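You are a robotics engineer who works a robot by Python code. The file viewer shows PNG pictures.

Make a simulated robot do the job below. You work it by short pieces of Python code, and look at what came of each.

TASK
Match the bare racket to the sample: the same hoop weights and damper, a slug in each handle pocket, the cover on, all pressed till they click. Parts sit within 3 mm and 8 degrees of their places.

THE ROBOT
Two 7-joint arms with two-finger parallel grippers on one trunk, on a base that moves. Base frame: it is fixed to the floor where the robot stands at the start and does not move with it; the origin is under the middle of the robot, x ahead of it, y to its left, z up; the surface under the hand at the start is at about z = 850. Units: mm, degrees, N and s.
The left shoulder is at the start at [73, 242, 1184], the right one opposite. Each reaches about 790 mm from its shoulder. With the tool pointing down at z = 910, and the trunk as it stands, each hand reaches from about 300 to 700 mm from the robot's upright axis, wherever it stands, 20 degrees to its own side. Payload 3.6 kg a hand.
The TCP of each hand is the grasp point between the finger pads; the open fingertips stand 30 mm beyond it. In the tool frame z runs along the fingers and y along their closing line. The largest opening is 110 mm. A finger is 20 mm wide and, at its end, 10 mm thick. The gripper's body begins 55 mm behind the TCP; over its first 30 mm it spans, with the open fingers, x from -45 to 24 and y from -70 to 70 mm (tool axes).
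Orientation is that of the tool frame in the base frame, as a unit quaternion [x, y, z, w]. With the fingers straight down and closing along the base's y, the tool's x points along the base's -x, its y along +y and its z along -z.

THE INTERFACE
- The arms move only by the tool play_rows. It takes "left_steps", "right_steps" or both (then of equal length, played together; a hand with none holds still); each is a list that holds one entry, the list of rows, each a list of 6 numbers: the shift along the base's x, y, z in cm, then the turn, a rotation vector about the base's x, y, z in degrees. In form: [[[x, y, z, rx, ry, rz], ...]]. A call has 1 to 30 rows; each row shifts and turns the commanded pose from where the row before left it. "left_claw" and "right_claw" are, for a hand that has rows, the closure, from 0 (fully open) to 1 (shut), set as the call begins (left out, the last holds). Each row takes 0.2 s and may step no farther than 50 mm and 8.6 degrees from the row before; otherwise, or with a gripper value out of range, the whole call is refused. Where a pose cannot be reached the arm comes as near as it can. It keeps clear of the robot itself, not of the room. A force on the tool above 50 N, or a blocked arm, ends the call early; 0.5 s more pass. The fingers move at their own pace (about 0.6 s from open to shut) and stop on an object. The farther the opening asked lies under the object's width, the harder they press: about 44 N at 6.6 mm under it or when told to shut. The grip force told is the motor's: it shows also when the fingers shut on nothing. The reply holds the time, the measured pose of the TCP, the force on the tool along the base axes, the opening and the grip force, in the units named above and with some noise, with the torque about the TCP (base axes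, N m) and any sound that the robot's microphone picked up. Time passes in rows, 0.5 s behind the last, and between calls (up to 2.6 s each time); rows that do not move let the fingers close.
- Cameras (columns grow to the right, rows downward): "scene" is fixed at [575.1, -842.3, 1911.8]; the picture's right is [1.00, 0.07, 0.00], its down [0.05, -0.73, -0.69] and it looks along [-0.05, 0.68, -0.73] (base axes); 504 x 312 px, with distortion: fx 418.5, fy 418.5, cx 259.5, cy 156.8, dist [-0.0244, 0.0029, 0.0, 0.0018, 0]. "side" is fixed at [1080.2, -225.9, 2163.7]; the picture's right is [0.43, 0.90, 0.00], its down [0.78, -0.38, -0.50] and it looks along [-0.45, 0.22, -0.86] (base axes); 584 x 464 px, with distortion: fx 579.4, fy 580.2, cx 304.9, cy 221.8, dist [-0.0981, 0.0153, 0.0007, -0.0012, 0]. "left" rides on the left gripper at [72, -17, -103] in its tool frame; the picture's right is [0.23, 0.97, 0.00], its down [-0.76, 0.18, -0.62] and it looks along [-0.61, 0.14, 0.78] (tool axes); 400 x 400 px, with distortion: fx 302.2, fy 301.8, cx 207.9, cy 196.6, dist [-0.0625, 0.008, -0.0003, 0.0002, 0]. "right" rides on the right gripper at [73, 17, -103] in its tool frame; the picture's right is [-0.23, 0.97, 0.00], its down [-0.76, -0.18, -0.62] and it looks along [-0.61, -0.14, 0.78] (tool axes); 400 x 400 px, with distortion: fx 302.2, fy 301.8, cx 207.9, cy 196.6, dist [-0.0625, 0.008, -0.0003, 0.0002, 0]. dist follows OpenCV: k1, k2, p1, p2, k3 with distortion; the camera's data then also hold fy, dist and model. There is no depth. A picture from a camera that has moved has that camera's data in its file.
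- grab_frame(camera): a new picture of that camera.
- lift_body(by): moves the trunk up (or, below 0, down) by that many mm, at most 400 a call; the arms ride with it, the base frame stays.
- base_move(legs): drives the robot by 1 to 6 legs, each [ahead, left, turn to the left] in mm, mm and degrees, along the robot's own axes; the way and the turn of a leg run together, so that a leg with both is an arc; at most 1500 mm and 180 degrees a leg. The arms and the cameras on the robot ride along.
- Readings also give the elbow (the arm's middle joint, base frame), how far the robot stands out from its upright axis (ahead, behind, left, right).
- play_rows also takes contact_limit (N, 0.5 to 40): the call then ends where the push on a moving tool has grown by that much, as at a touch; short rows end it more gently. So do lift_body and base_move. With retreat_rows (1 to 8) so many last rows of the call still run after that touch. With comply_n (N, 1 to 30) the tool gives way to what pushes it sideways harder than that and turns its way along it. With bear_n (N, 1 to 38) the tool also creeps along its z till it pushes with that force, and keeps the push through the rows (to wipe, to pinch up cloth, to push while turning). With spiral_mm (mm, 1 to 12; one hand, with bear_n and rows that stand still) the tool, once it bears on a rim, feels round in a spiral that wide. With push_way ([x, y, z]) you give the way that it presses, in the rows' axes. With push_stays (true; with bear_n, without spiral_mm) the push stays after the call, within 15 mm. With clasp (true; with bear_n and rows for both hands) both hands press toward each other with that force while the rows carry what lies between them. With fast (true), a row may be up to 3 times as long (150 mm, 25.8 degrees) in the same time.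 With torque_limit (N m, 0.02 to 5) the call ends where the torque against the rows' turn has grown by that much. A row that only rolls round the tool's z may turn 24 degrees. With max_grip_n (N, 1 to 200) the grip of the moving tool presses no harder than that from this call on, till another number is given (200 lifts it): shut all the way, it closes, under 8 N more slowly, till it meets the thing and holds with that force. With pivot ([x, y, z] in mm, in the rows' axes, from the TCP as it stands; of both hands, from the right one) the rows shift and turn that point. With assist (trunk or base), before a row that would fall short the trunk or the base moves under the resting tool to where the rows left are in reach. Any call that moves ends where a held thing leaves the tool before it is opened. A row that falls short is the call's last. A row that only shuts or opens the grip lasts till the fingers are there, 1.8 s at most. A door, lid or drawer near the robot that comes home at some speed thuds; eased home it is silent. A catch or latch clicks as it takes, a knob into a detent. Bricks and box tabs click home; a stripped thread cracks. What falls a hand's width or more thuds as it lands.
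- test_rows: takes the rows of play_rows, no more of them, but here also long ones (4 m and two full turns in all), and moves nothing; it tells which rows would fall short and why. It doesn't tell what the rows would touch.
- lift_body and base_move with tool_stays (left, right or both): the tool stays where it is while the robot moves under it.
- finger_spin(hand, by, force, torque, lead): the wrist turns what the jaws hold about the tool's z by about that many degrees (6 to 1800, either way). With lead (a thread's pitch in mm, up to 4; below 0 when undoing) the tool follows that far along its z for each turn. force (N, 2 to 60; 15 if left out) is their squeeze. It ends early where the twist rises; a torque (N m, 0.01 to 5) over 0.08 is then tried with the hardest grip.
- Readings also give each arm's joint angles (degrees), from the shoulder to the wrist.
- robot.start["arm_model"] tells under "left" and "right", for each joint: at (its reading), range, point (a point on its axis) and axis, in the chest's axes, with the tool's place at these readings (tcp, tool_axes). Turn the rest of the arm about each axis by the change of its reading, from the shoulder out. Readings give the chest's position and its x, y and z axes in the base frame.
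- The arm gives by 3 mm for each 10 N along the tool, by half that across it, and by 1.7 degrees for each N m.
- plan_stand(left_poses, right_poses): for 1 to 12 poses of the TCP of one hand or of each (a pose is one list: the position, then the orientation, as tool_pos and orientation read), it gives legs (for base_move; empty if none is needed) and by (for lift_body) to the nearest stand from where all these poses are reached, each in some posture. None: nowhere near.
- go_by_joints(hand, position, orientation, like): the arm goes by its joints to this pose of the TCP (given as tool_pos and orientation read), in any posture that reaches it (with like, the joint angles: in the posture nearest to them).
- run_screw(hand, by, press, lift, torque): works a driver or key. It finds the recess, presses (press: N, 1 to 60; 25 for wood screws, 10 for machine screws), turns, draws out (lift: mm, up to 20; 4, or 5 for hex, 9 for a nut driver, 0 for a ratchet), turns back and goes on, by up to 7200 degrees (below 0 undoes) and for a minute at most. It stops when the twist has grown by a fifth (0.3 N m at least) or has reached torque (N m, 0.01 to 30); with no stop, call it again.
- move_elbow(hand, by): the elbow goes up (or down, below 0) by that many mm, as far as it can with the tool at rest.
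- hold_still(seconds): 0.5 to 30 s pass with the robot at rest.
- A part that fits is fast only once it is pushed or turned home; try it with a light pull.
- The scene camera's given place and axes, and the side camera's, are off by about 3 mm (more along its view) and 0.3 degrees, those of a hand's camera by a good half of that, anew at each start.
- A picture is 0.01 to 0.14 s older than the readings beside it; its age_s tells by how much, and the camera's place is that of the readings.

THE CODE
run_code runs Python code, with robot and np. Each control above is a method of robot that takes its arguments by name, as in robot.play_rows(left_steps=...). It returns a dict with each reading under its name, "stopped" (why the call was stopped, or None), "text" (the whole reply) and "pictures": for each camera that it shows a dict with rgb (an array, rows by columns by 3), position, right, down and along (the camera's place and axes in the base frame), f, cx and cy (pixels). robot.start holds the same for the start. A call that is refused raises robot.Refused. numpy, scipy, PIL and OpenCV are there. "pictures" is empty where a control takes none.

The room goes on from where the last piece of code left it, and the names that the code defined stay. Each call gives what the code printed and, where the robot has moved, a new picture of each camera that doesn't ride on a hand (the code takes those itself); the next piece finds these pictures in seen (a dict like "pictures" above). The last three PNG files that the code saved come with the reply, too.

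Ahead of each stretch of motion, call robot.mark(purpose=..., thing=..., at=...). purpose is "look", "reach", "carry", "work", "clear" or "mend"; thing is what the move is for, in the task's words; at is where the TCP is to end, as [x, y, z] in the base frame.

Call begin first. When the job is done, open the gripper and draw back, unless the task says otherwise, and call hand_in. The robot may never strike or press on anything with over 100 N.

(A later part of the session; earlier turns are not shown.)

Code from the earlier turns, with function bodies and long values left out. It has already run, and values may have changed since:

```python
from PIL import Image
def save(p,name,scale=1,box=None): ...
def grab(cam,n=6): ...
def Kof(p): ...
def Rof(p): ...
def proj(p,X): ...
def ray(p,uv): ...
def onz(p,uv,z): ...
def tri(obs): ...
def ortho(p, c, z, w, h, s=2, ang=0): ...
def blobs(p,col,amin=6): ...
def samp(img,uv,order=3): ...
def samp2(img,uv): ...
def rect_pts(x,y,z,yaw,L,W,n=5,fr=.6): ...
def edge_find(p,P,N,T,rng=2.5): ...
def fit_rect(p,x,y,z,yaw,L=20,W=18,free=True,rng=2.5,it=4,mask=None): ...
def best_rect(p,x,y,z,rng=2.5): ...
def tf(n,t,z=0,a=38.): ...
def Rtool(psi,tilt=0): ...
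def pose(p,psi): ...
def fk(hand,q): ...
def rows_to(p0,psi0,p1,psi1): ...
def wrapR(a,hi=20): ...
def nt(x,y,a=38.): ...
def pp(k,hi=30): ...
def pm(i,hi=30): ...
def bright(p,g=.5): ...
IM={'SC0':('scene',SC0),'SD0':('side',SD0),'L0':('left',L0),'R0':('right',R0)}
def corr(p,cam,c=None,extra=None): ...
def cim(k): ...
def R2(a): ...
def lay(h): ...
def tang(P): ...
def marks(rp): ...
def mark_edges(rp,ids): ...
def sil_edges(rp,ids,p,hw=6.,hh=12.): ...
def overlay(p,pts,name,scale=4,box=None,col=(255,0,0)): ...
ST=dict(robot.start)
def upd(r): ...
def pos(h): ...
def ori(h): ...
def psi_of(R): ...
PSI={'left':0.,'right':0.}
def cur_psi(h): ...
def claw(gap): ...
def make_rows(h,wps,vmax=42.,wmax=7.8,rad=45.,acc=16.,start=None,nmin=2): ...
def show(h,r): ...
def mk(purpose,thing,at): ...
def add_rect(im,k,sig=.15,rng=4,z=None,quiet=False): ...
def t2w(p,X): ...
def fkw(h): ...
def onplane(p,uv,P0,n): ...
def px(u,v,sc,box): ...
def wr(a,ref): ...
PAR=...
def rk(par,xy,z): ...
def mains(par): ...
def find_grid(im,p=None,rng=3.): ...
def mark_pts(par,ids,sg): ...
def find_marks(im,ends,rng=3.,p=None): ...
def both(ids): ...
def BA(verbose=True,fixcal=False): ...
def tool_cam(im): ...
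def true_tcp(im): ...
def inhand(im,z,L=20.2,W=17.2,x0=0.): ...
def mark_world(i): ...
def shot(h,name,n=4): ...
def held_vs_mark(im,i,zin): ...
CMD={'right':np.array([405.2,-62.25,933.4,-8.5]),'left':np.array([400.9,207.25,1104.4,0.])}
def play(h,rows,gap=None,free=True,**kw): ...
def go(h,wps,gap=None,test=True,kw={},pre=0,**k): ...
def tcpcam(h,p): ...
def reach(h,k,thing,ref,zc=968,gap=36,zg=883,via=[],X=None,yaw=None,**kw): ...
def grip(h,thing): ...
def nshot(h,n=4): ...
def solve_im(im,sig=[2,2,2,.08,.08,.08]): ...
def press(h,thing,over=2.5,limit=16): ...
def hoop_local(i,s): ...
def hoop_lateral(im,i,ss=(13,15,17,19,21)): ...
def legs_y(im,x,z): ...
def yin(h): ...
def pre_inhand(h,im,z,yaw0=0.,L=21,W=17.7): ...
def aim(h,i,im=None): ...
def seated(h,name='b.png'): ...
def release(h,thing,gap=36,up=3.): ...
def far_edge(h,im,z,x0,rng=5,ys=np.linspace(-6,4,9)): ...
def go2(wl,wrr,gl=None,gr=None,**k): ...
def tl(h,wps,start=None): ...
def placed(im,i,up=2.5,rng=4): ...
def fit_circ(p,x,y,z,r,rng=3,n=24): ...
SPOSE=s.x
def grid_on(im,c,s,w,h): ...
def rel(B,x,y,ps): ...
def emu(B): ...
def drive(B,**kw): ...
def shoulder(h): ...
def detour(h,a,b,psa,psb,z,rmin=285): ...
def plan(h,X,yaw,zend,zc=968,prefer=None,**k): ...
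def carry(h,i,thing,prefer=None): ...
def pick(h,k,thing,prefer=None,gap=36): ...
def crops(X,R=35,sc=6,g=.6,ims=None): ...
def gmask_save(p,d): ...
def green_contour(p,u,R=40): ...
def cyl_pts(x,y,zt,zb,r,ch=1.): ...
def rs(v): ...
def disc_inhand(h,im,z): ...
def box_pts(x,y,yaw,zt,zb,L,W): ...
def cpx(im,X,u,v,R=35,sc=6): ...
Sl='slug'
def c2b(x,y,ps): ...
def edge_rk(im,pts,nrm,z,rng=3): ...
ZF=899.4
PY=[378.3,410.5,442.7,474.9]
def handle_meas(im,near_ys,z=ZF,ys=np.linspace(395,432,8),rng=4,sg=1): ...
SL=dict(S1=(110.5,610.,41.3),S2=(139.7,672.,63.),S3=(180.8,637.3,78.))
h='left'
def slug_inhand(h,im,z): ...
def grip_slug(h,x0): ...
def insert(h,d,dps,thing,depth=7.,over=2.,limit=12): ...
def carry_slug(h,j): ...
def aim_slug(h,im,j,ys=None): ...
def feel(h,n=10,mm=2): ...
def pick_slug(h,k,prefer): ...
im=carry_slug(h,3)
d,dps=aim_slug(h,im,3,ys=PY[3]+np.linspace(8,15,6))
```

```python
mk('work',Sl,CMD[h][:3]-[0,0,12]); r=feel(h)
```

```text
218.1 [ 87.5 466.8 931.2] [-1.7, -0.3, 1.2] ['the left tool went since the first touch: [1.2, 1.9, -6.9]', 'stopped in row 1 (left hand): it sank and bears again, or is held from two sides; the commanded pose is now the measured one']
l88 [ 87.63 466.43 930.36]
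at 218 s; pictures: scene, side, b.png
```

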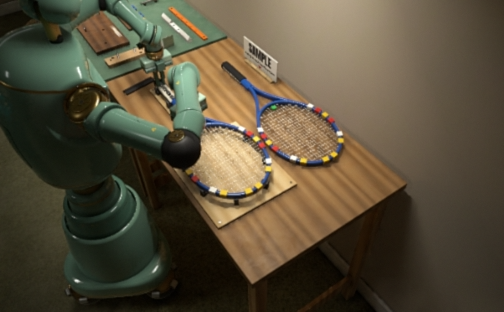

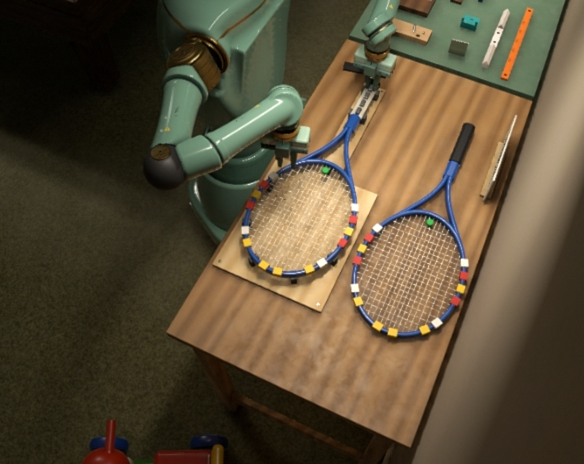

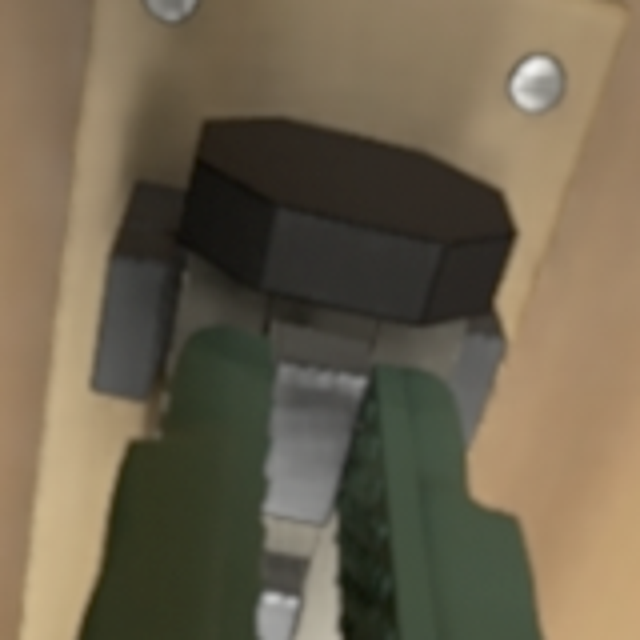

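```python
mk('clear',Sl,CMD[h][:3]); play(h,[[0,0,.1,0,0,0]],gap=28,free=False)
def fit_long(im,x,y,z,yaw,L,W,rng=2.5):
    v,e,E=fit_rect(cim(im),x,y,z,yaw,L,W,True,rng); return v,e
c0=tf(312,408,a=39.2)
for k in('SD2','SD3','SD4'):
    for z in(852,856): print(k,z,*fit_long(k,c0[0],c0[1],z,50,132,36))
SC6=grab('scene',12); SC6['h']='scene'; IM['SC6']=('scene',SC6)
A=[ortho(dict(cim(k),rgb=bright(IM[k][1],.5)),c0,852,180,80,5,50) for k in('SD4','SC6','l19')]
Image.fromarray(np.concatenate(A,0)).save('a.png')
save(bright(IM['l19'][1],.5),'b.png',10,(205,0,300,50))
# the sample's handle
c1=SPOSE[:2]+R2(SPOSE[2])@[0,430]
Image.fromarray(np.concatenate([ortho(dict(cim(k),rgb=bright(IM[k][1],.5)),c1,875,200,70,5,SPOSE[2]+90) for k in('SD4','SC6')],0)).save('c.png')
```

```text
t218.8 left [ 88.4 465.8 931.8] err [ 0.8 -0.8  0.4] psi -50.9 lean [-0.  -0.1] F [0.4 0.5 0.3] gap 27.8 | None []
SD2 852 [-25.64 513.62  49.6  137.62  39.1 ] 0.11895476237273553
SD2 856 [-22.27 511.38  49.58 137.2   38.96] 0.11781186577698372
SD3 852 [-25.69 513.66  49.55 137.67  39.03] 0.1262222514902524
SD3 856 [-22.28 511.41  49.58 137.22  38.92] 0.12294267942059092
SD4 852 [-25.68 513.64  49.6  137.67  39.11] 0.12281064943659803
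SD4 856 [-22.28 511.39  49.57 137.25  38.97] 0.12208290960939737
at 219 s; pictures: scene, side, a.png, b.png, c.png
```

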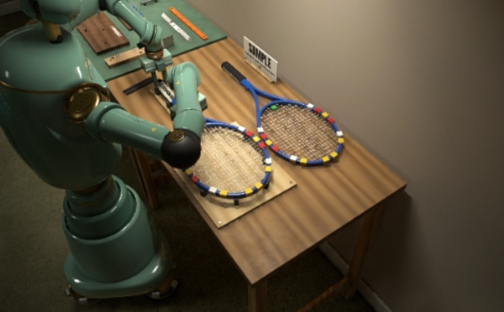

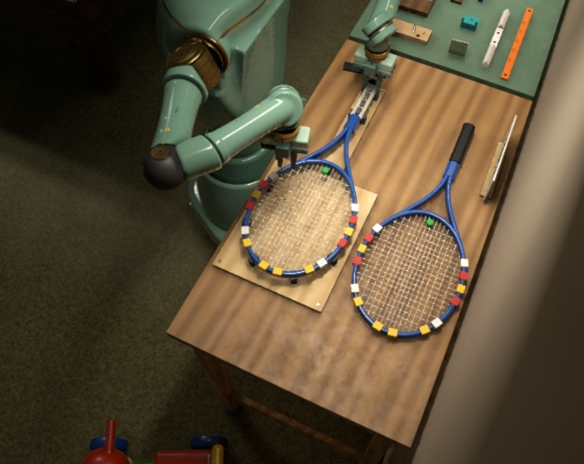

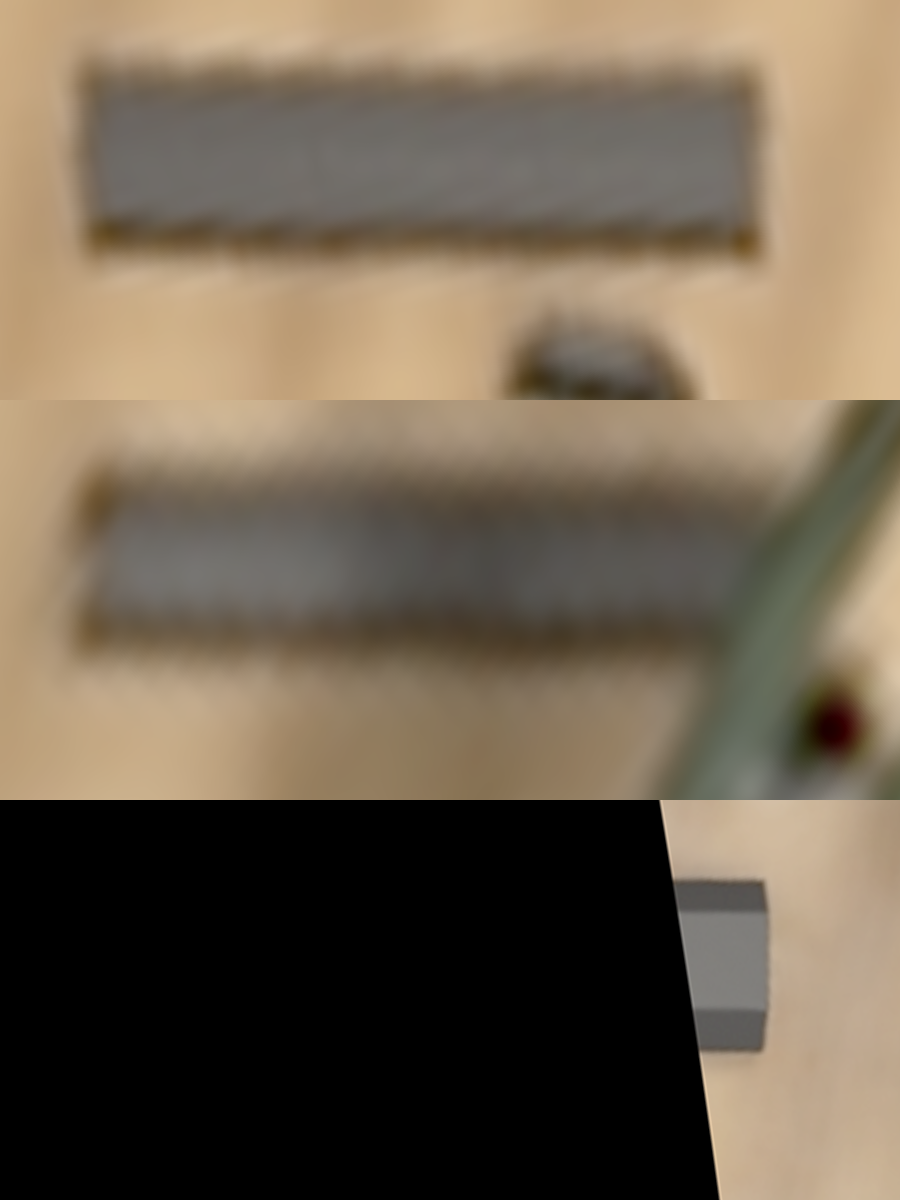

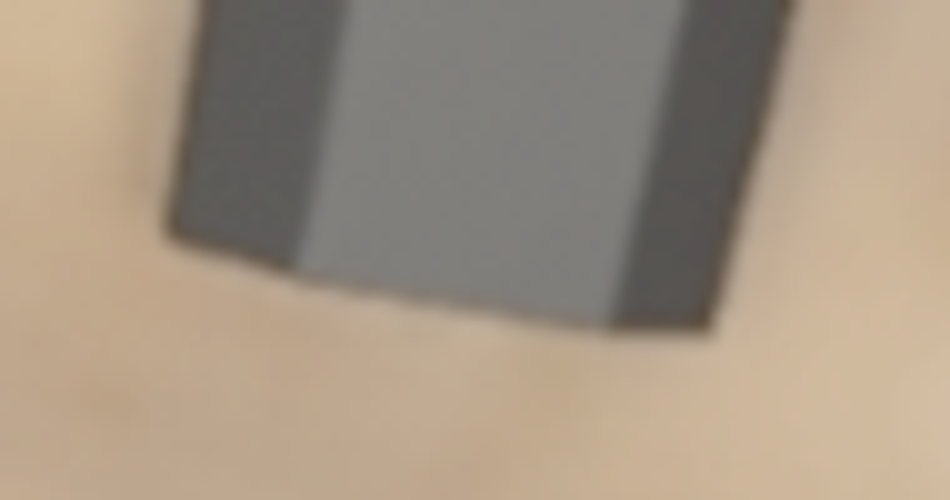

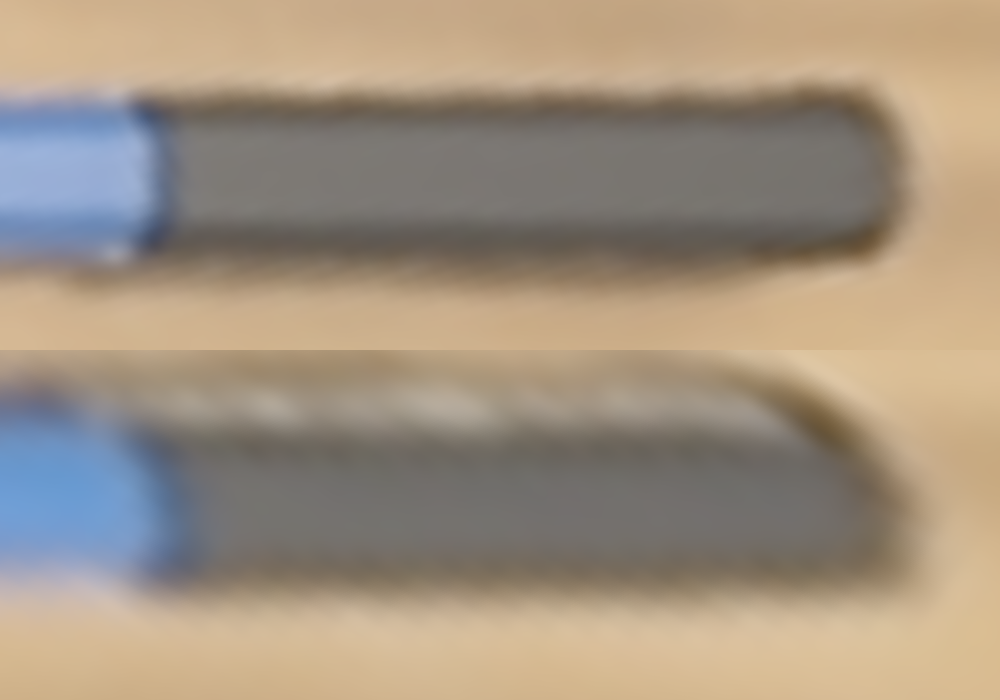

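```python
Cv='cover'; CC=np.array([-23.,511.8]); cy=49.6-180; c=CMD[h]; Xh=CC-38*R2(cy)[:,0]
mk('reach',Cv,[*CC,880]); go(h,[[c[0],c[1],975,c[3]],[Xh[0],Xh[1],965,cy]],gap=52,rad=35)
im=nshot(h,10); print(im,ST['left_joint angles'],ST['left_elbow']); save(bright(IM[im][1],.6),'a.png',2.5,(0,0,400,280))
Image.fromarray(ortho(dict(cim(im),rgb=bright(IM[im][1],.5)),CC,853,160,60,10,49.6)).save('b.png')
```

```text
t221.9 left [  1.6 541.7 966.4] err [-0.   1.   1.4] psi -130.5 lean [-0.3  0. ] F [-0.2  0.  -0.3] gap 51.8 | None []
l89 [90.9, 61.4, -85.9, 128.8, 120.9, -109.6, -67.5] [-267.8, 648.0, 1156.6]
at 222 s; pictures: scene, side, a.png, b.png
```

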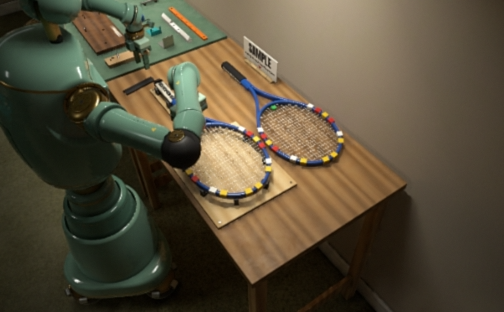

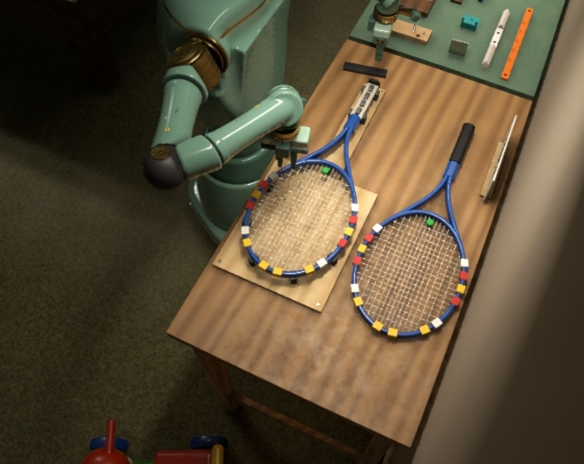

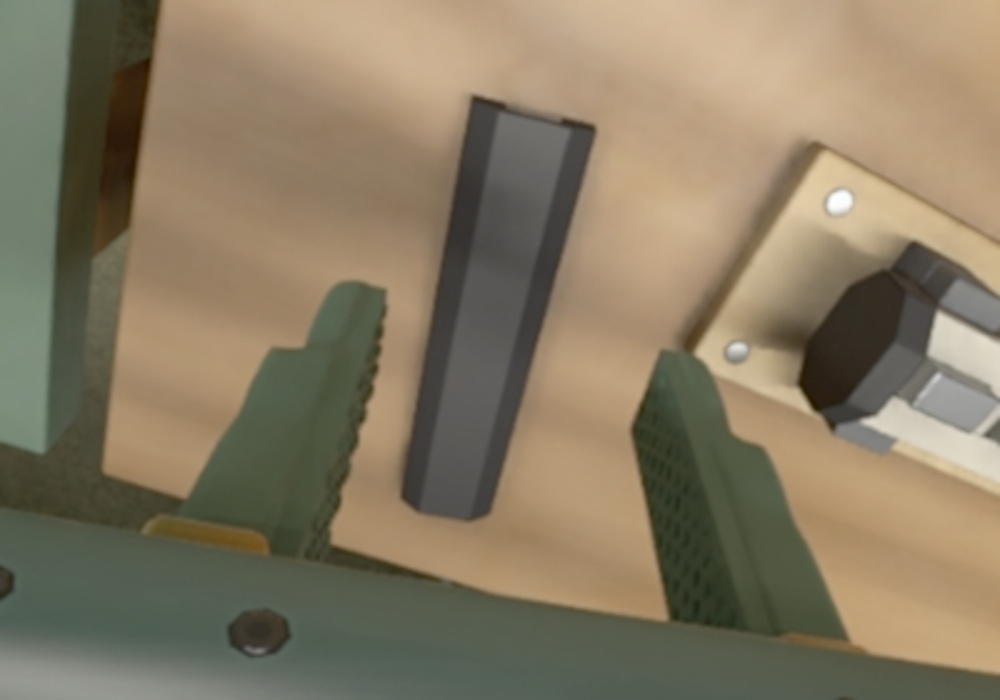

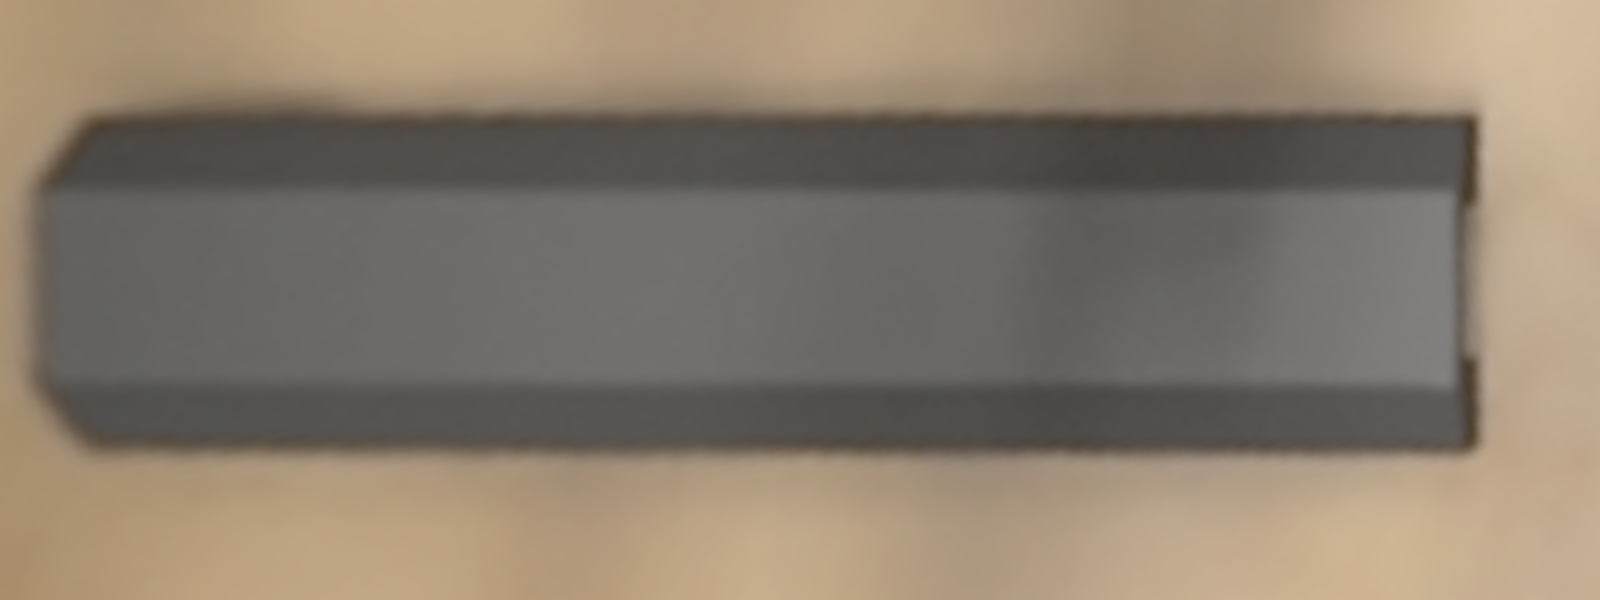

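```python
e_=R2(49.6)[:,0]; f_=R2(49.6)[:,1]; CCm=CC-1.3*e_+1.7*f_; T,R=true_tcp('l89'); off=CMD[h][:3]-T; print(off)
G=CCm+14*e_-Rtool(cy).apply([0,yin(h),0])[:2]+off[:2]*.7; mk('reach',Cv,[*G,880])
go(h,[[G[0],G[1],910,cy],[G[0],G[1],886,cy]],rad=25,test=False)
r=play(h,[[0,0,-.2,0,0,0]]*2+[[0,0,-.12,0,0,0]]*4,contact_limit=2.5,free=False)
im=nshot(h,8); print(im,IM[im][1]['tcp']); save(bright(IM[im][1],.6),'a.png',2.5,(0,0,400,280))
```

```text
[ 0.28 -0.58 -0.63]
t223.5 left [-16.7 524.6 884.9] err [-0.   1.7 -1.1] psi -130.5 lean [-0.2  0.1] F [-0.1  0.3  0. ] gap 51.8 | None []
t225.2 left [-17.1 522.8 879.9] err [-0.4 -0.4  2.9] psi -130.3 lean [-0.1  0.2] F [-0.1 -0.8  2.6] gap 51.8 | stopped in row 6 (left hand): the force on the tool changed by as much as was asked; the commanded pose now lies on the row's line, as far along as the tool got ["stopped in row 6 (left hand): the force on the tool changed by as much as was asked; the commanded pose now lies on the row's line, as far along as the tool got"]
l90 [-17.68 522.85 879.99]
at 225 s; pictures: scene, side, a.png
```

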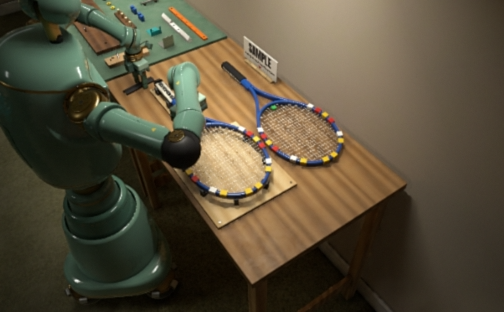

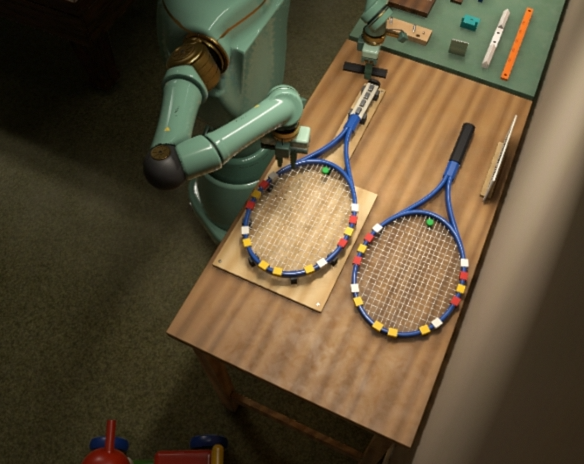

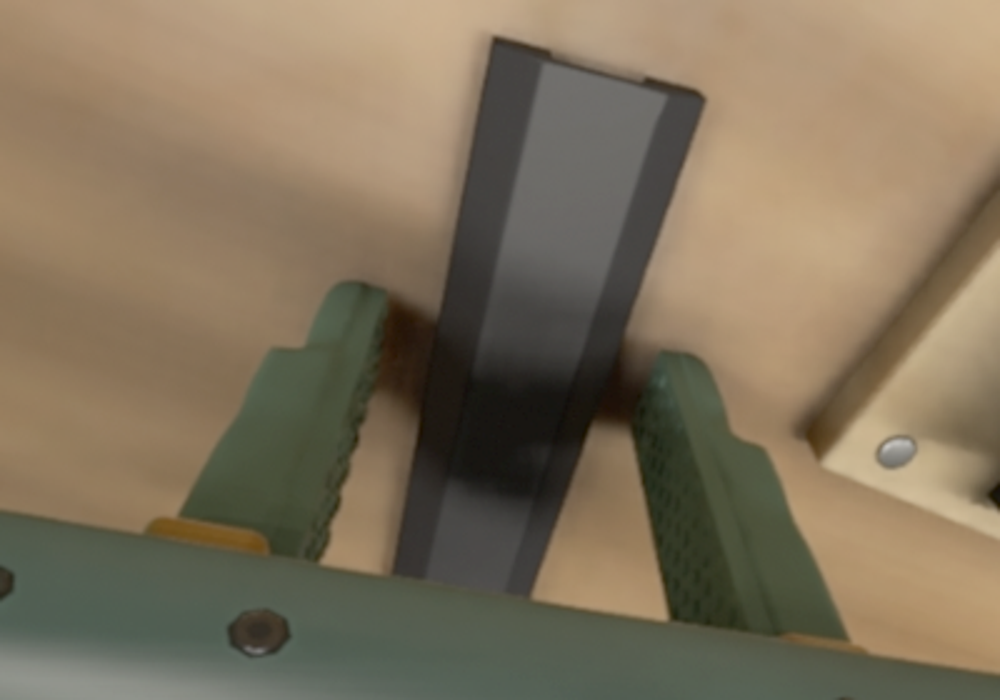

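```python
r=play(h,[[0,0,.14,0,0,0]],free=False); r=play(h,[[0.]*6],gap=0,free=False)
im=nshot(h,10); print(im,IM[im][1]['tcp'],r['left_grasp_force'])
def cover_inhand(im,zb):
    t=tool_cam(im); zt_=zb-11; y0=yin(h); xs=np.linspace(15,48,8); o=[]
    for sg in(1,-1):
        P=np.c_[xs,np.full(8,y0+sg*9.4),np.full(8,zt_)]; E,n,st=edge_find(t,P,np.tile([0,sg,0.],(8,1)),np.tile([1.,0,0],(8,1)),4); o.append(onz(t,E,zt_)[:,1])
    m=(o[0]+o[1])/2; k=np.polyfit(xs,m,1); xe=54.
    for rg in(6,2):
        P=np.c_[np.full(5,xe),np.polyval(k,54)+np.linspace(-4,4,5),np.full(5,zt_)]; E,n,st=edge_find(t,P,np.tile([1.,0,0],(5,1)),np.tile([0,1.,0],(5,1)),rg); xe=np.median(onz(t,E,zt_)[:,0])
    print('top flat width %.2f, yaw %.2f, y at 0 %.2f (fingers %.2f), y at end %.2f, near end x %.2f'%(np.median(o[0]-o[1]),k[0]*57.3,k[1],y0,np.polyval(k,54),xe)); return k,xe
kc,xe=cover_inhand('l90',30.); kc,xe=cover_inhand(im,30.7)
t=tool_cam(im); Image.fromarray(ortho(dict(t,rgb=bright(t,.5)),(20,0),26,100,60,10,0)).save('a.png')
```

```text
t225.7 left [-16.2 522.3 881.8] err [ 0.9 -0.6  1.3] psi -130.5 lean [-0.2  0.2] F [-0.7  0.6  0.3] gap 51.8 | None []
t226.8 left [-16.2 522.4 881.3] err [ 0.9 -0.5  0.8] psi -130.5 lean [-0.1  0.2] F [-1.2  0.9  1.3] gap 32.6 | None []
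l91 [-16.08 522.93 881.09] 43.8
top flat width 18.40, yaw -0.01, y at 0 1.33 (fingers 1.08), y at end 1.32, near end x 55.30
top flat width 18.36, yaw 0.08, y at 0 0.88 (fingers 1.08), y at end 0.96, near end x 55.29
at 227 s; pictures: scene, side, a.png
```

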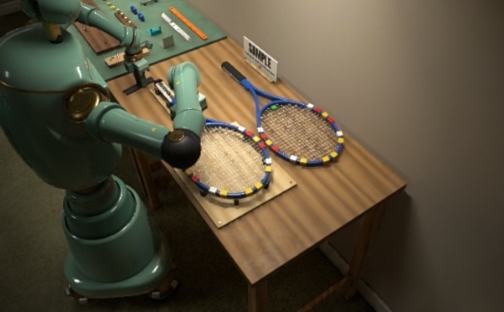

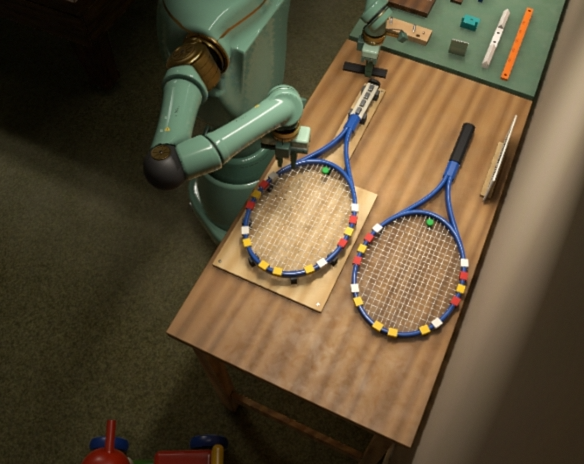

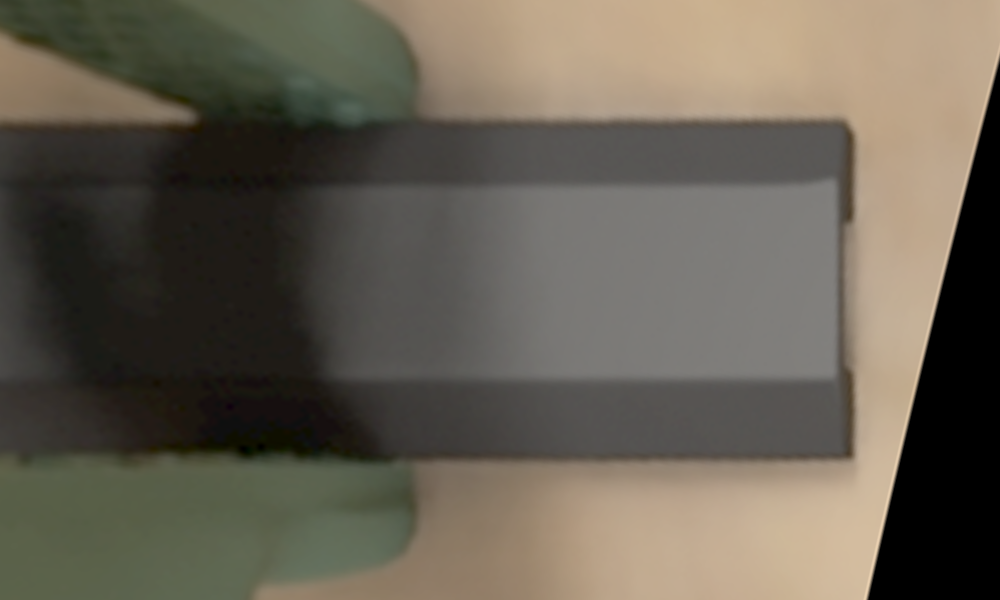

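```python
XE=54.7; ZC=30.7; ps=PAR['RP'][2]+.1-90
X=rk(PAR,[.2,495.9],ZF)[0]-Rtool(ps).apply([XE,1.,0]); c=CMD[h]; mk('carry',Cv,[X[0],X[1],ZF+ZC])
rows=make_rows(h,[[c[0],c[1],975,c[3]],[X[0],X[1],975,ps],[X[0],X[1],949,ps]],start=c,rad=25,acc=12); t=robot.test_rows(left_steps=[rows])['text']; assert 'every' in t,t
r=play(h,rows+[[0.]*6])
im=nshot(h,10); print(im,IM[im][1]['tcp']); save(bright(IM[im][1],.55),'a.png',3,(60,0,360,260)); cover_inhand(im,ZC)
c_=rk(PAR,[0,470],0)[0]
Image.fromarray(np.concatenate([ortho(dict(cim(k),rgb=bright(IM[k][1],.5)),c_,z,70,90,10,PAR['RP'][2]) for k,z in((im,ZF),('l87',ZF))],1)).save('b.png')
```

```text
t230.5 left [110.  436.2 950.7] err [ 1.5 -1.6  1.7] psi -51.2 lean [-0.1  0. ] F [-0.1  0.1  0.4] gap 32.6 | None []
l92 [109.36 436.19 950.56]
top flat width 18.34, yaw 0.12, y at 0 0.90 (fingers 1.08), y at end 1.01, near end x 55.42
at 231 s; pictures: scene, side, a.png, b.png
```

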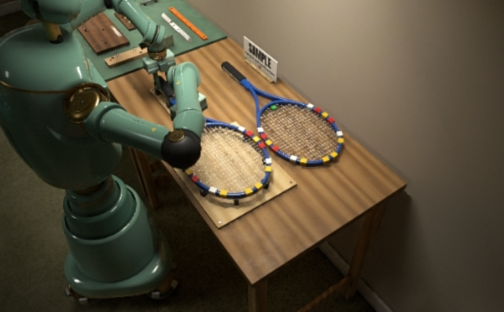

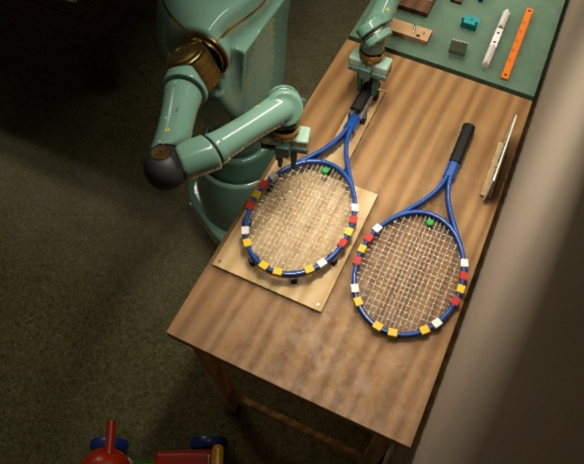

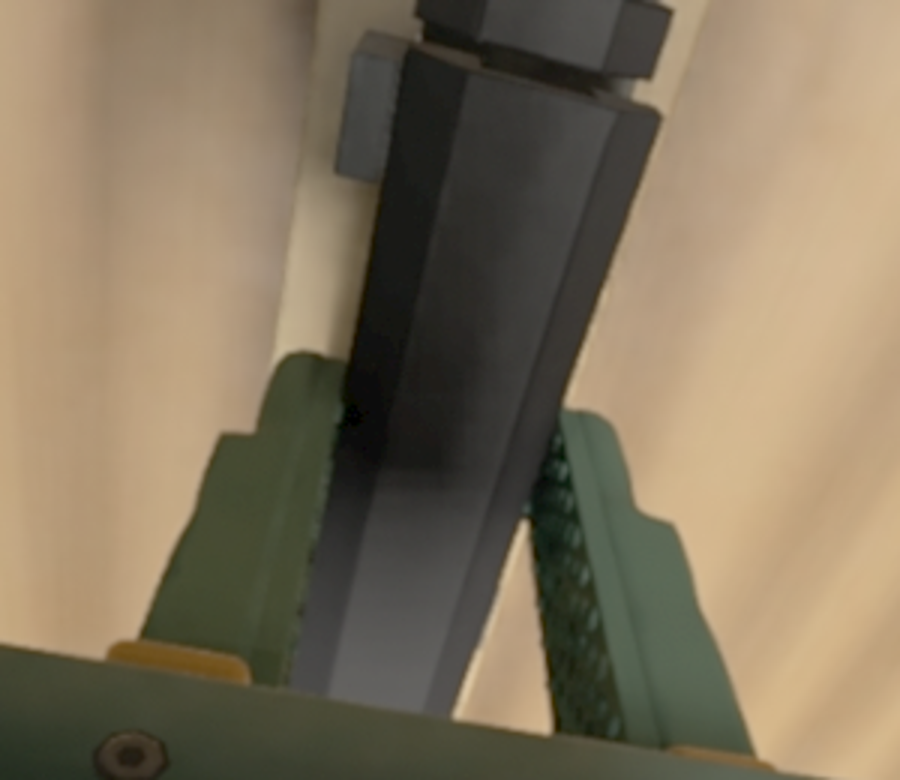

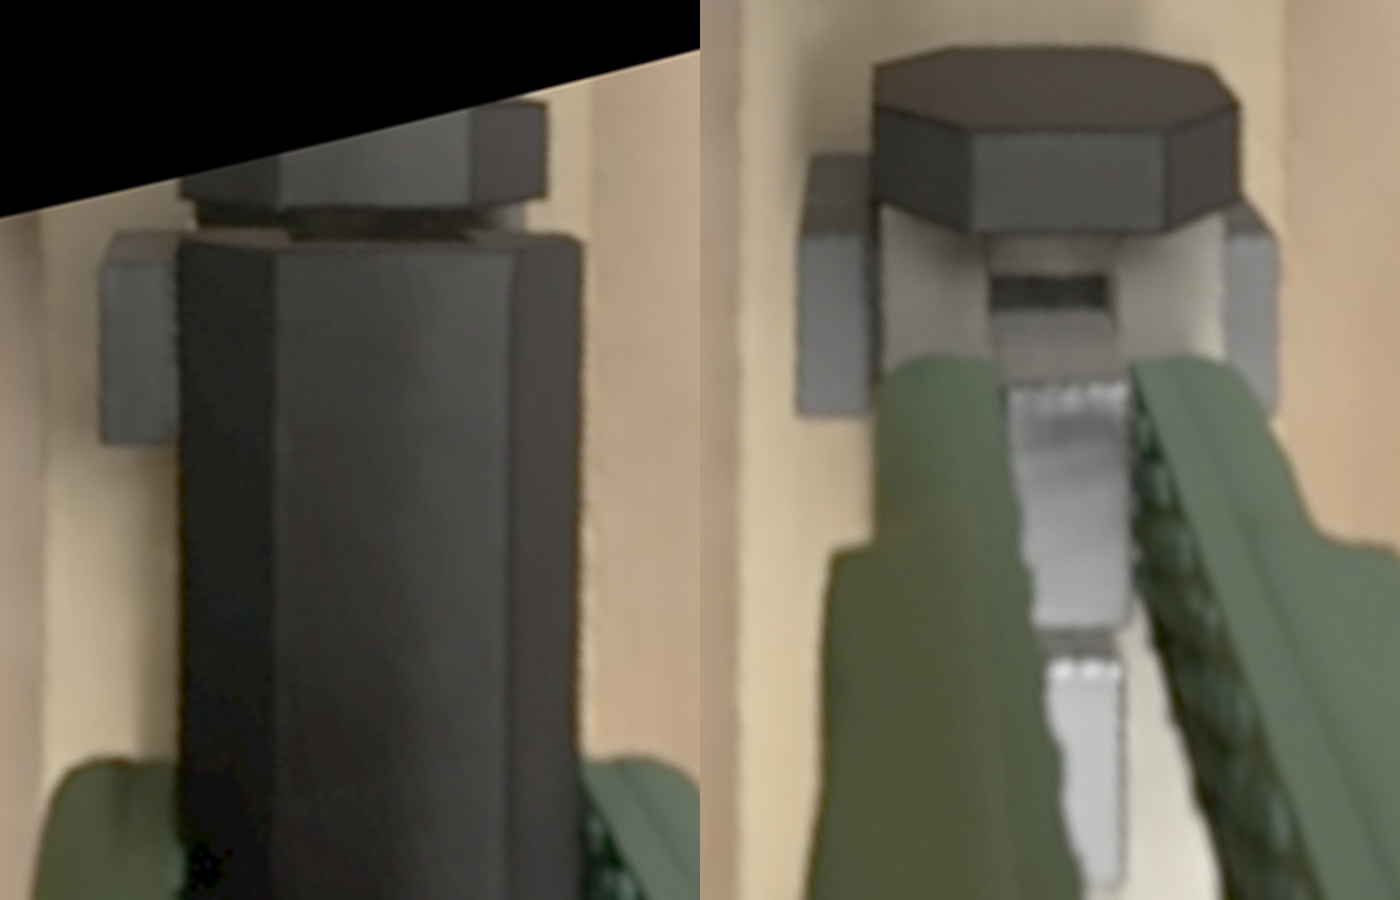

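```python
d=R2(PAR['RP'][2])@[1.4,.8]; mk('work',Cv,[*(CMD[h][:2]+d),ZF+ZC])
rows=[[d[0]/10,d[1]/10,-.2,0,0,.5],[0,0,-.3,0,0,0]]+[[0,0,-.2,0,0,0]]*7
r=play(h,rows,contact_limit=3,free=False); print(r['left_torque'])
im=nshot(h,10); print(im,IM[im][1]['tcp']); cover_inhand(im,ZC)
Image.fromarray(ortho(dict(cim(im),rgb=bright(IM[im][1],.5)),rk(PAR,[0,485],0)[0],908,70,50,14,PAR['RP'][2])).save('b.png')
```

```text
t232.2 left [110.4 438.3 942.1] err [ 1.  -0.7 11.8] psi -50.3 lean [-0.1  0.2] F [-0.1  0.2  1.6] gap 32.6 | stopped in row 6 (left hand): the force on the tool changed by as much as was asked; the commanded pose now lies on the row's line, as far along as the tool got ["stopped in row 6 (left hand): the force on the tool changed by as much as was asked; the commanded pose now lies on the row's line, as far along as the tool got"]
[0.06, 0.09, 0.04]
l93 [109.41 438.62 942.17]
top flat width 18.30, yaw 0.20, y at 0 0.86 (fingers 1.08), y at end 1.05, near end x 55.55
at 232 s; pictures: scene, side, b.png
```

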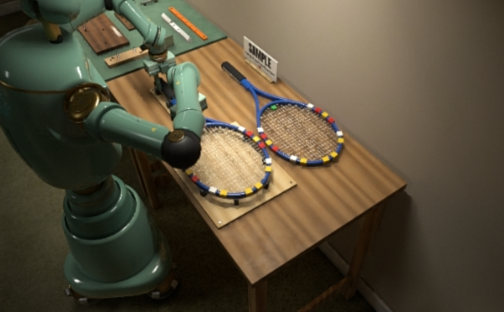

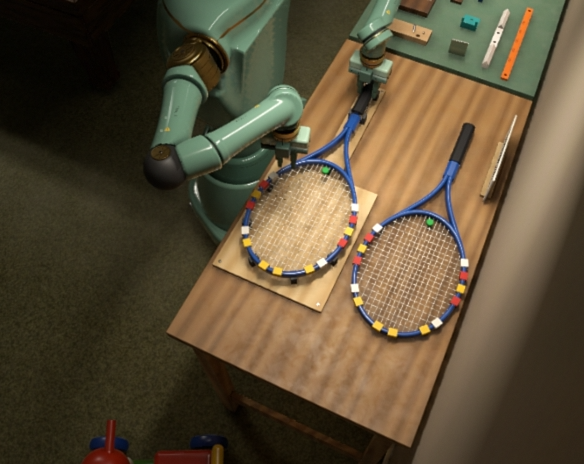

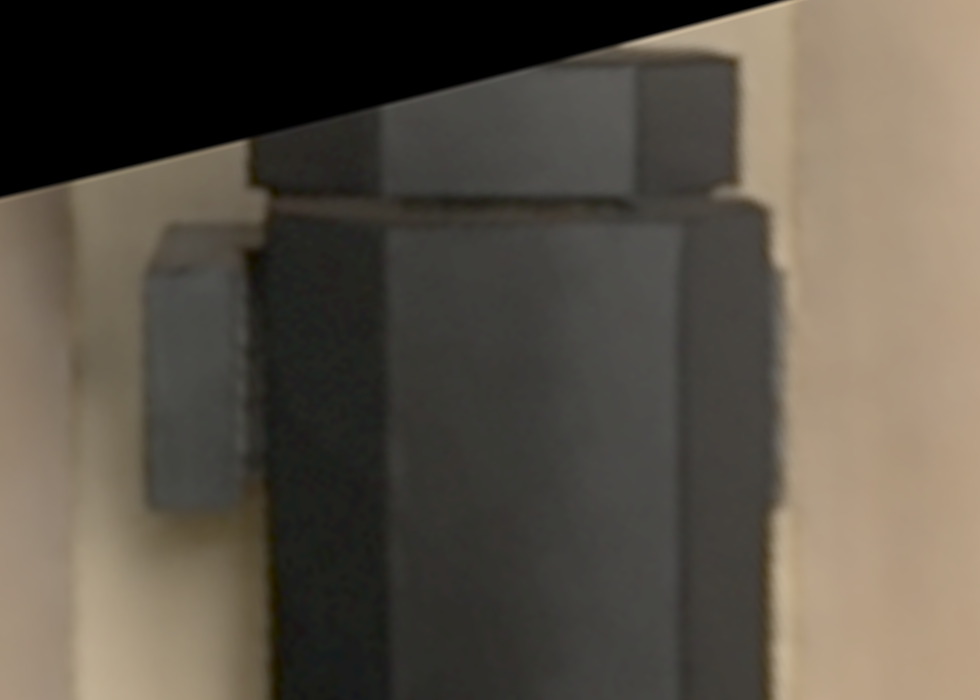

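```python
d=R2(PAR['RP'][2])@[-.05,-.3]
r=upd(robot.play_rows(left_steps=[[[d[0]/10,d[1]/10,0,0,0,0]]*3+[[0.]*6]*2],bear_n=3)); print(r['time'],pos(h),r['left_contact_force'],r['left_torque'],[l for l in r['text'].split('\n') if l.startswith(('the','stopped','heard','left_mean'))])
im=nshot(h,10); print(im,IM[im][1]['tcp']); cover_inhand(im,ZC)
Image.fromarray(ortho(dict(cim(im),rgb=bright(IM[im][1],.5)),rk(PAR,[0,485],0)[0],908,70,50,14,PAR['RP'][2])).save('b.png')
```

```text
233.3 [110.3 438.1 941.9] [-0.7, 1.4, 2.0] [0.17, 0.07, -0.02] ['left_mean force: [-0.53, 1.28, 2.52]']
l94 [110.22 437.98 941.59]
top flat width 18.35, yaw 0.16, y at 0 0.86 (fingers 1.08), y at end 1.00, near end x 55.49
at 233 s; pictures: scene, side, b.png
```

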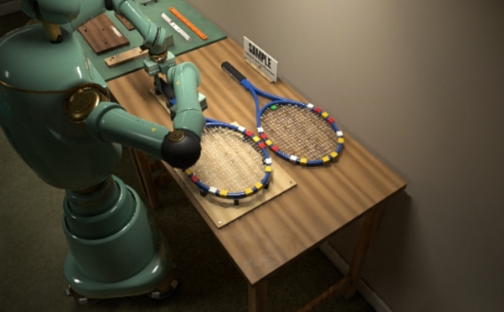

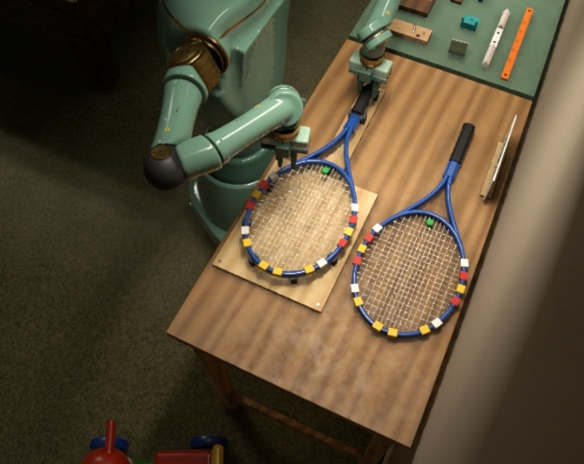

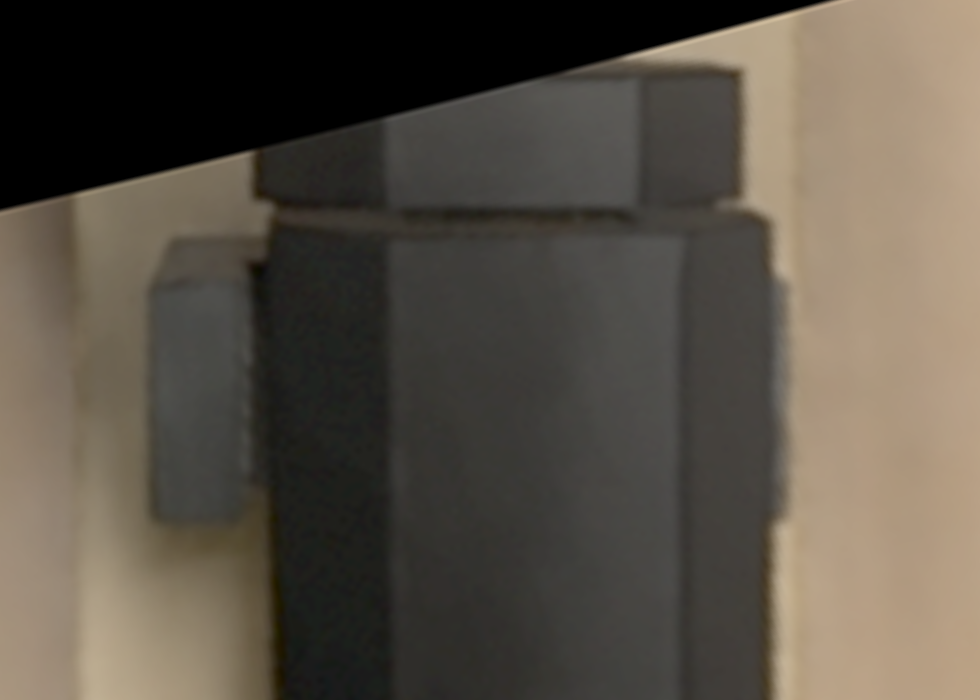

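```python
CMD[h]=np.r_[pos(h)-[0,0,.7],cur_psi(h)]
mk('mend',Cv,CMD[h][:3]+[0,0,2]); r=play(h,[[0,0,.2,0,0,0]],free=False); print(r['left_torque'])
im=nshot(h,10); print(im,IM[im][1]['tcp'])
Image.fromarray(ortho(dict(cim(im),rgb=bright(IM[im][1],.45)),rk(PAR,[0,492],0)[0],911.5,50,30,24,PAR['RP'][2])).save('b.png')
```

```text
t234.0 left [109.7 437.7 941.9] err [-0.6 -0.4 -1.3] psi -50.4 lean [-0.2  0.1] F [ 0.  -0.1  0.1] gap 32.6 | None []
[0.0, 0.01, -0.01]
l95 [109.55 437.14 941.78]
at 234 s; pictures: scene, side, b.png
```

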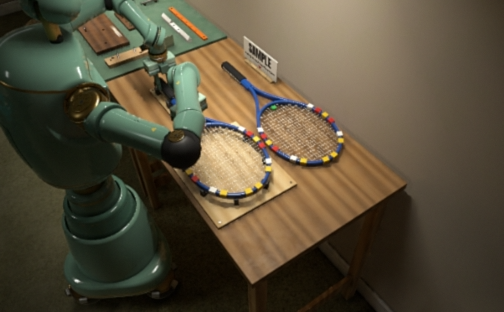

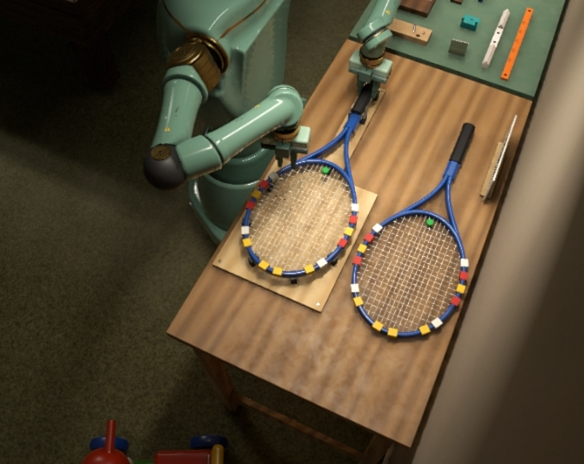

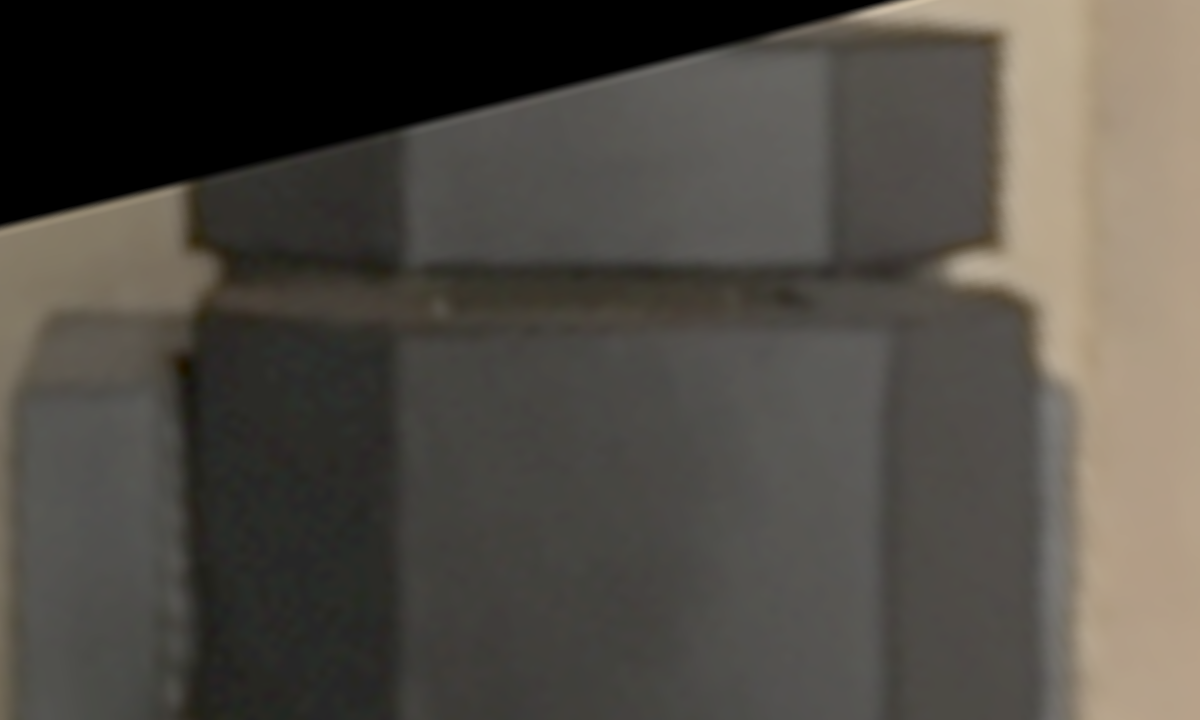

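```python
mk('work',Cv,[*CMD[h][:2],ZF+ZC]); d=R2(PAR['RP'][2])@[0,-.2]
rows=[[d[0]/10,d[1]/10,-.1,0,0,0]]+[[0,0,-.15,0,0,0]]*3+[[0,0,-.2,0,0,0]]*3
r=play(h,rows,contact_limit=3,free=False); print(r['left_torque'])
im=nshot(h,10); print(im,IM[im][1]['tcp'])
Image.fromarray(ortho(dict(cim(im),rgb=bright(IM[im][1],.45)),rk(PAR,[0,492],0)[0],911.5,50,30,24,PAR['RP'][2])).save('b.png')
```

```text
t235.7 left [110.2 435.8 931.9] err [-0.2 -2.1  0.2] psi -50.4 lean [-0.2 -0.1] F [ 1.3 -0.1  0.8] gap 32.6 | None []
[-0.05, -0.09, -0.01]
l96 [109.53 436.42 931.72]
at 236 s; pictures: scene, side, b.png
```

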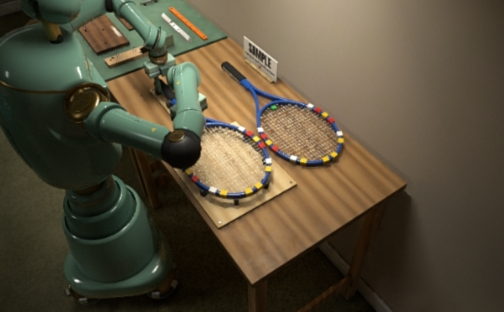

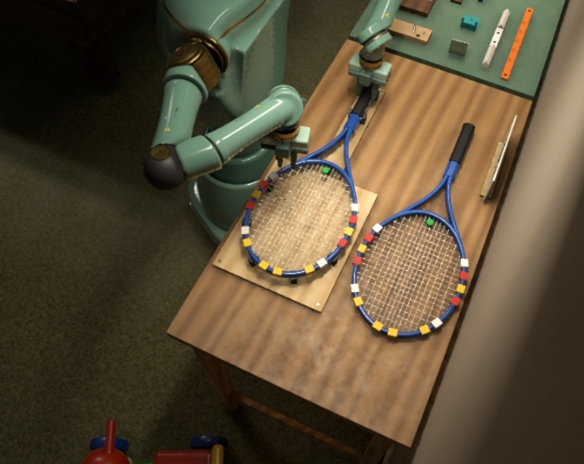

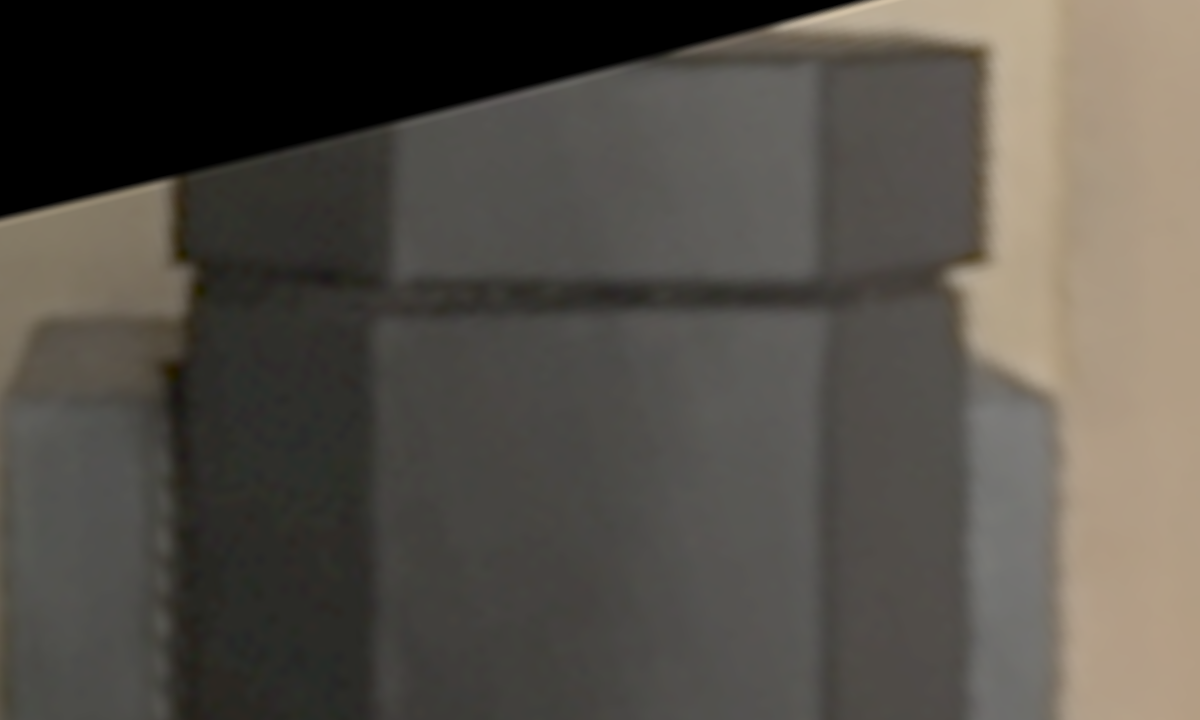

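```python
import inspect
print(CMD, pos('left'))
k=nshot('left',3)
save(cim(k)['rgb'] if isinstance(cim(k),dict) else cim(k),'/tmp/l.png',2)
```

```text
{'right': array([ 292.95,  102.05, 1019.6 ,  -35.  ]), 'left': array([110.43, 437.94, 931.7 , -50.31])} [110.2 435.8 931.9]
at 236 s; pictures: l.png
```

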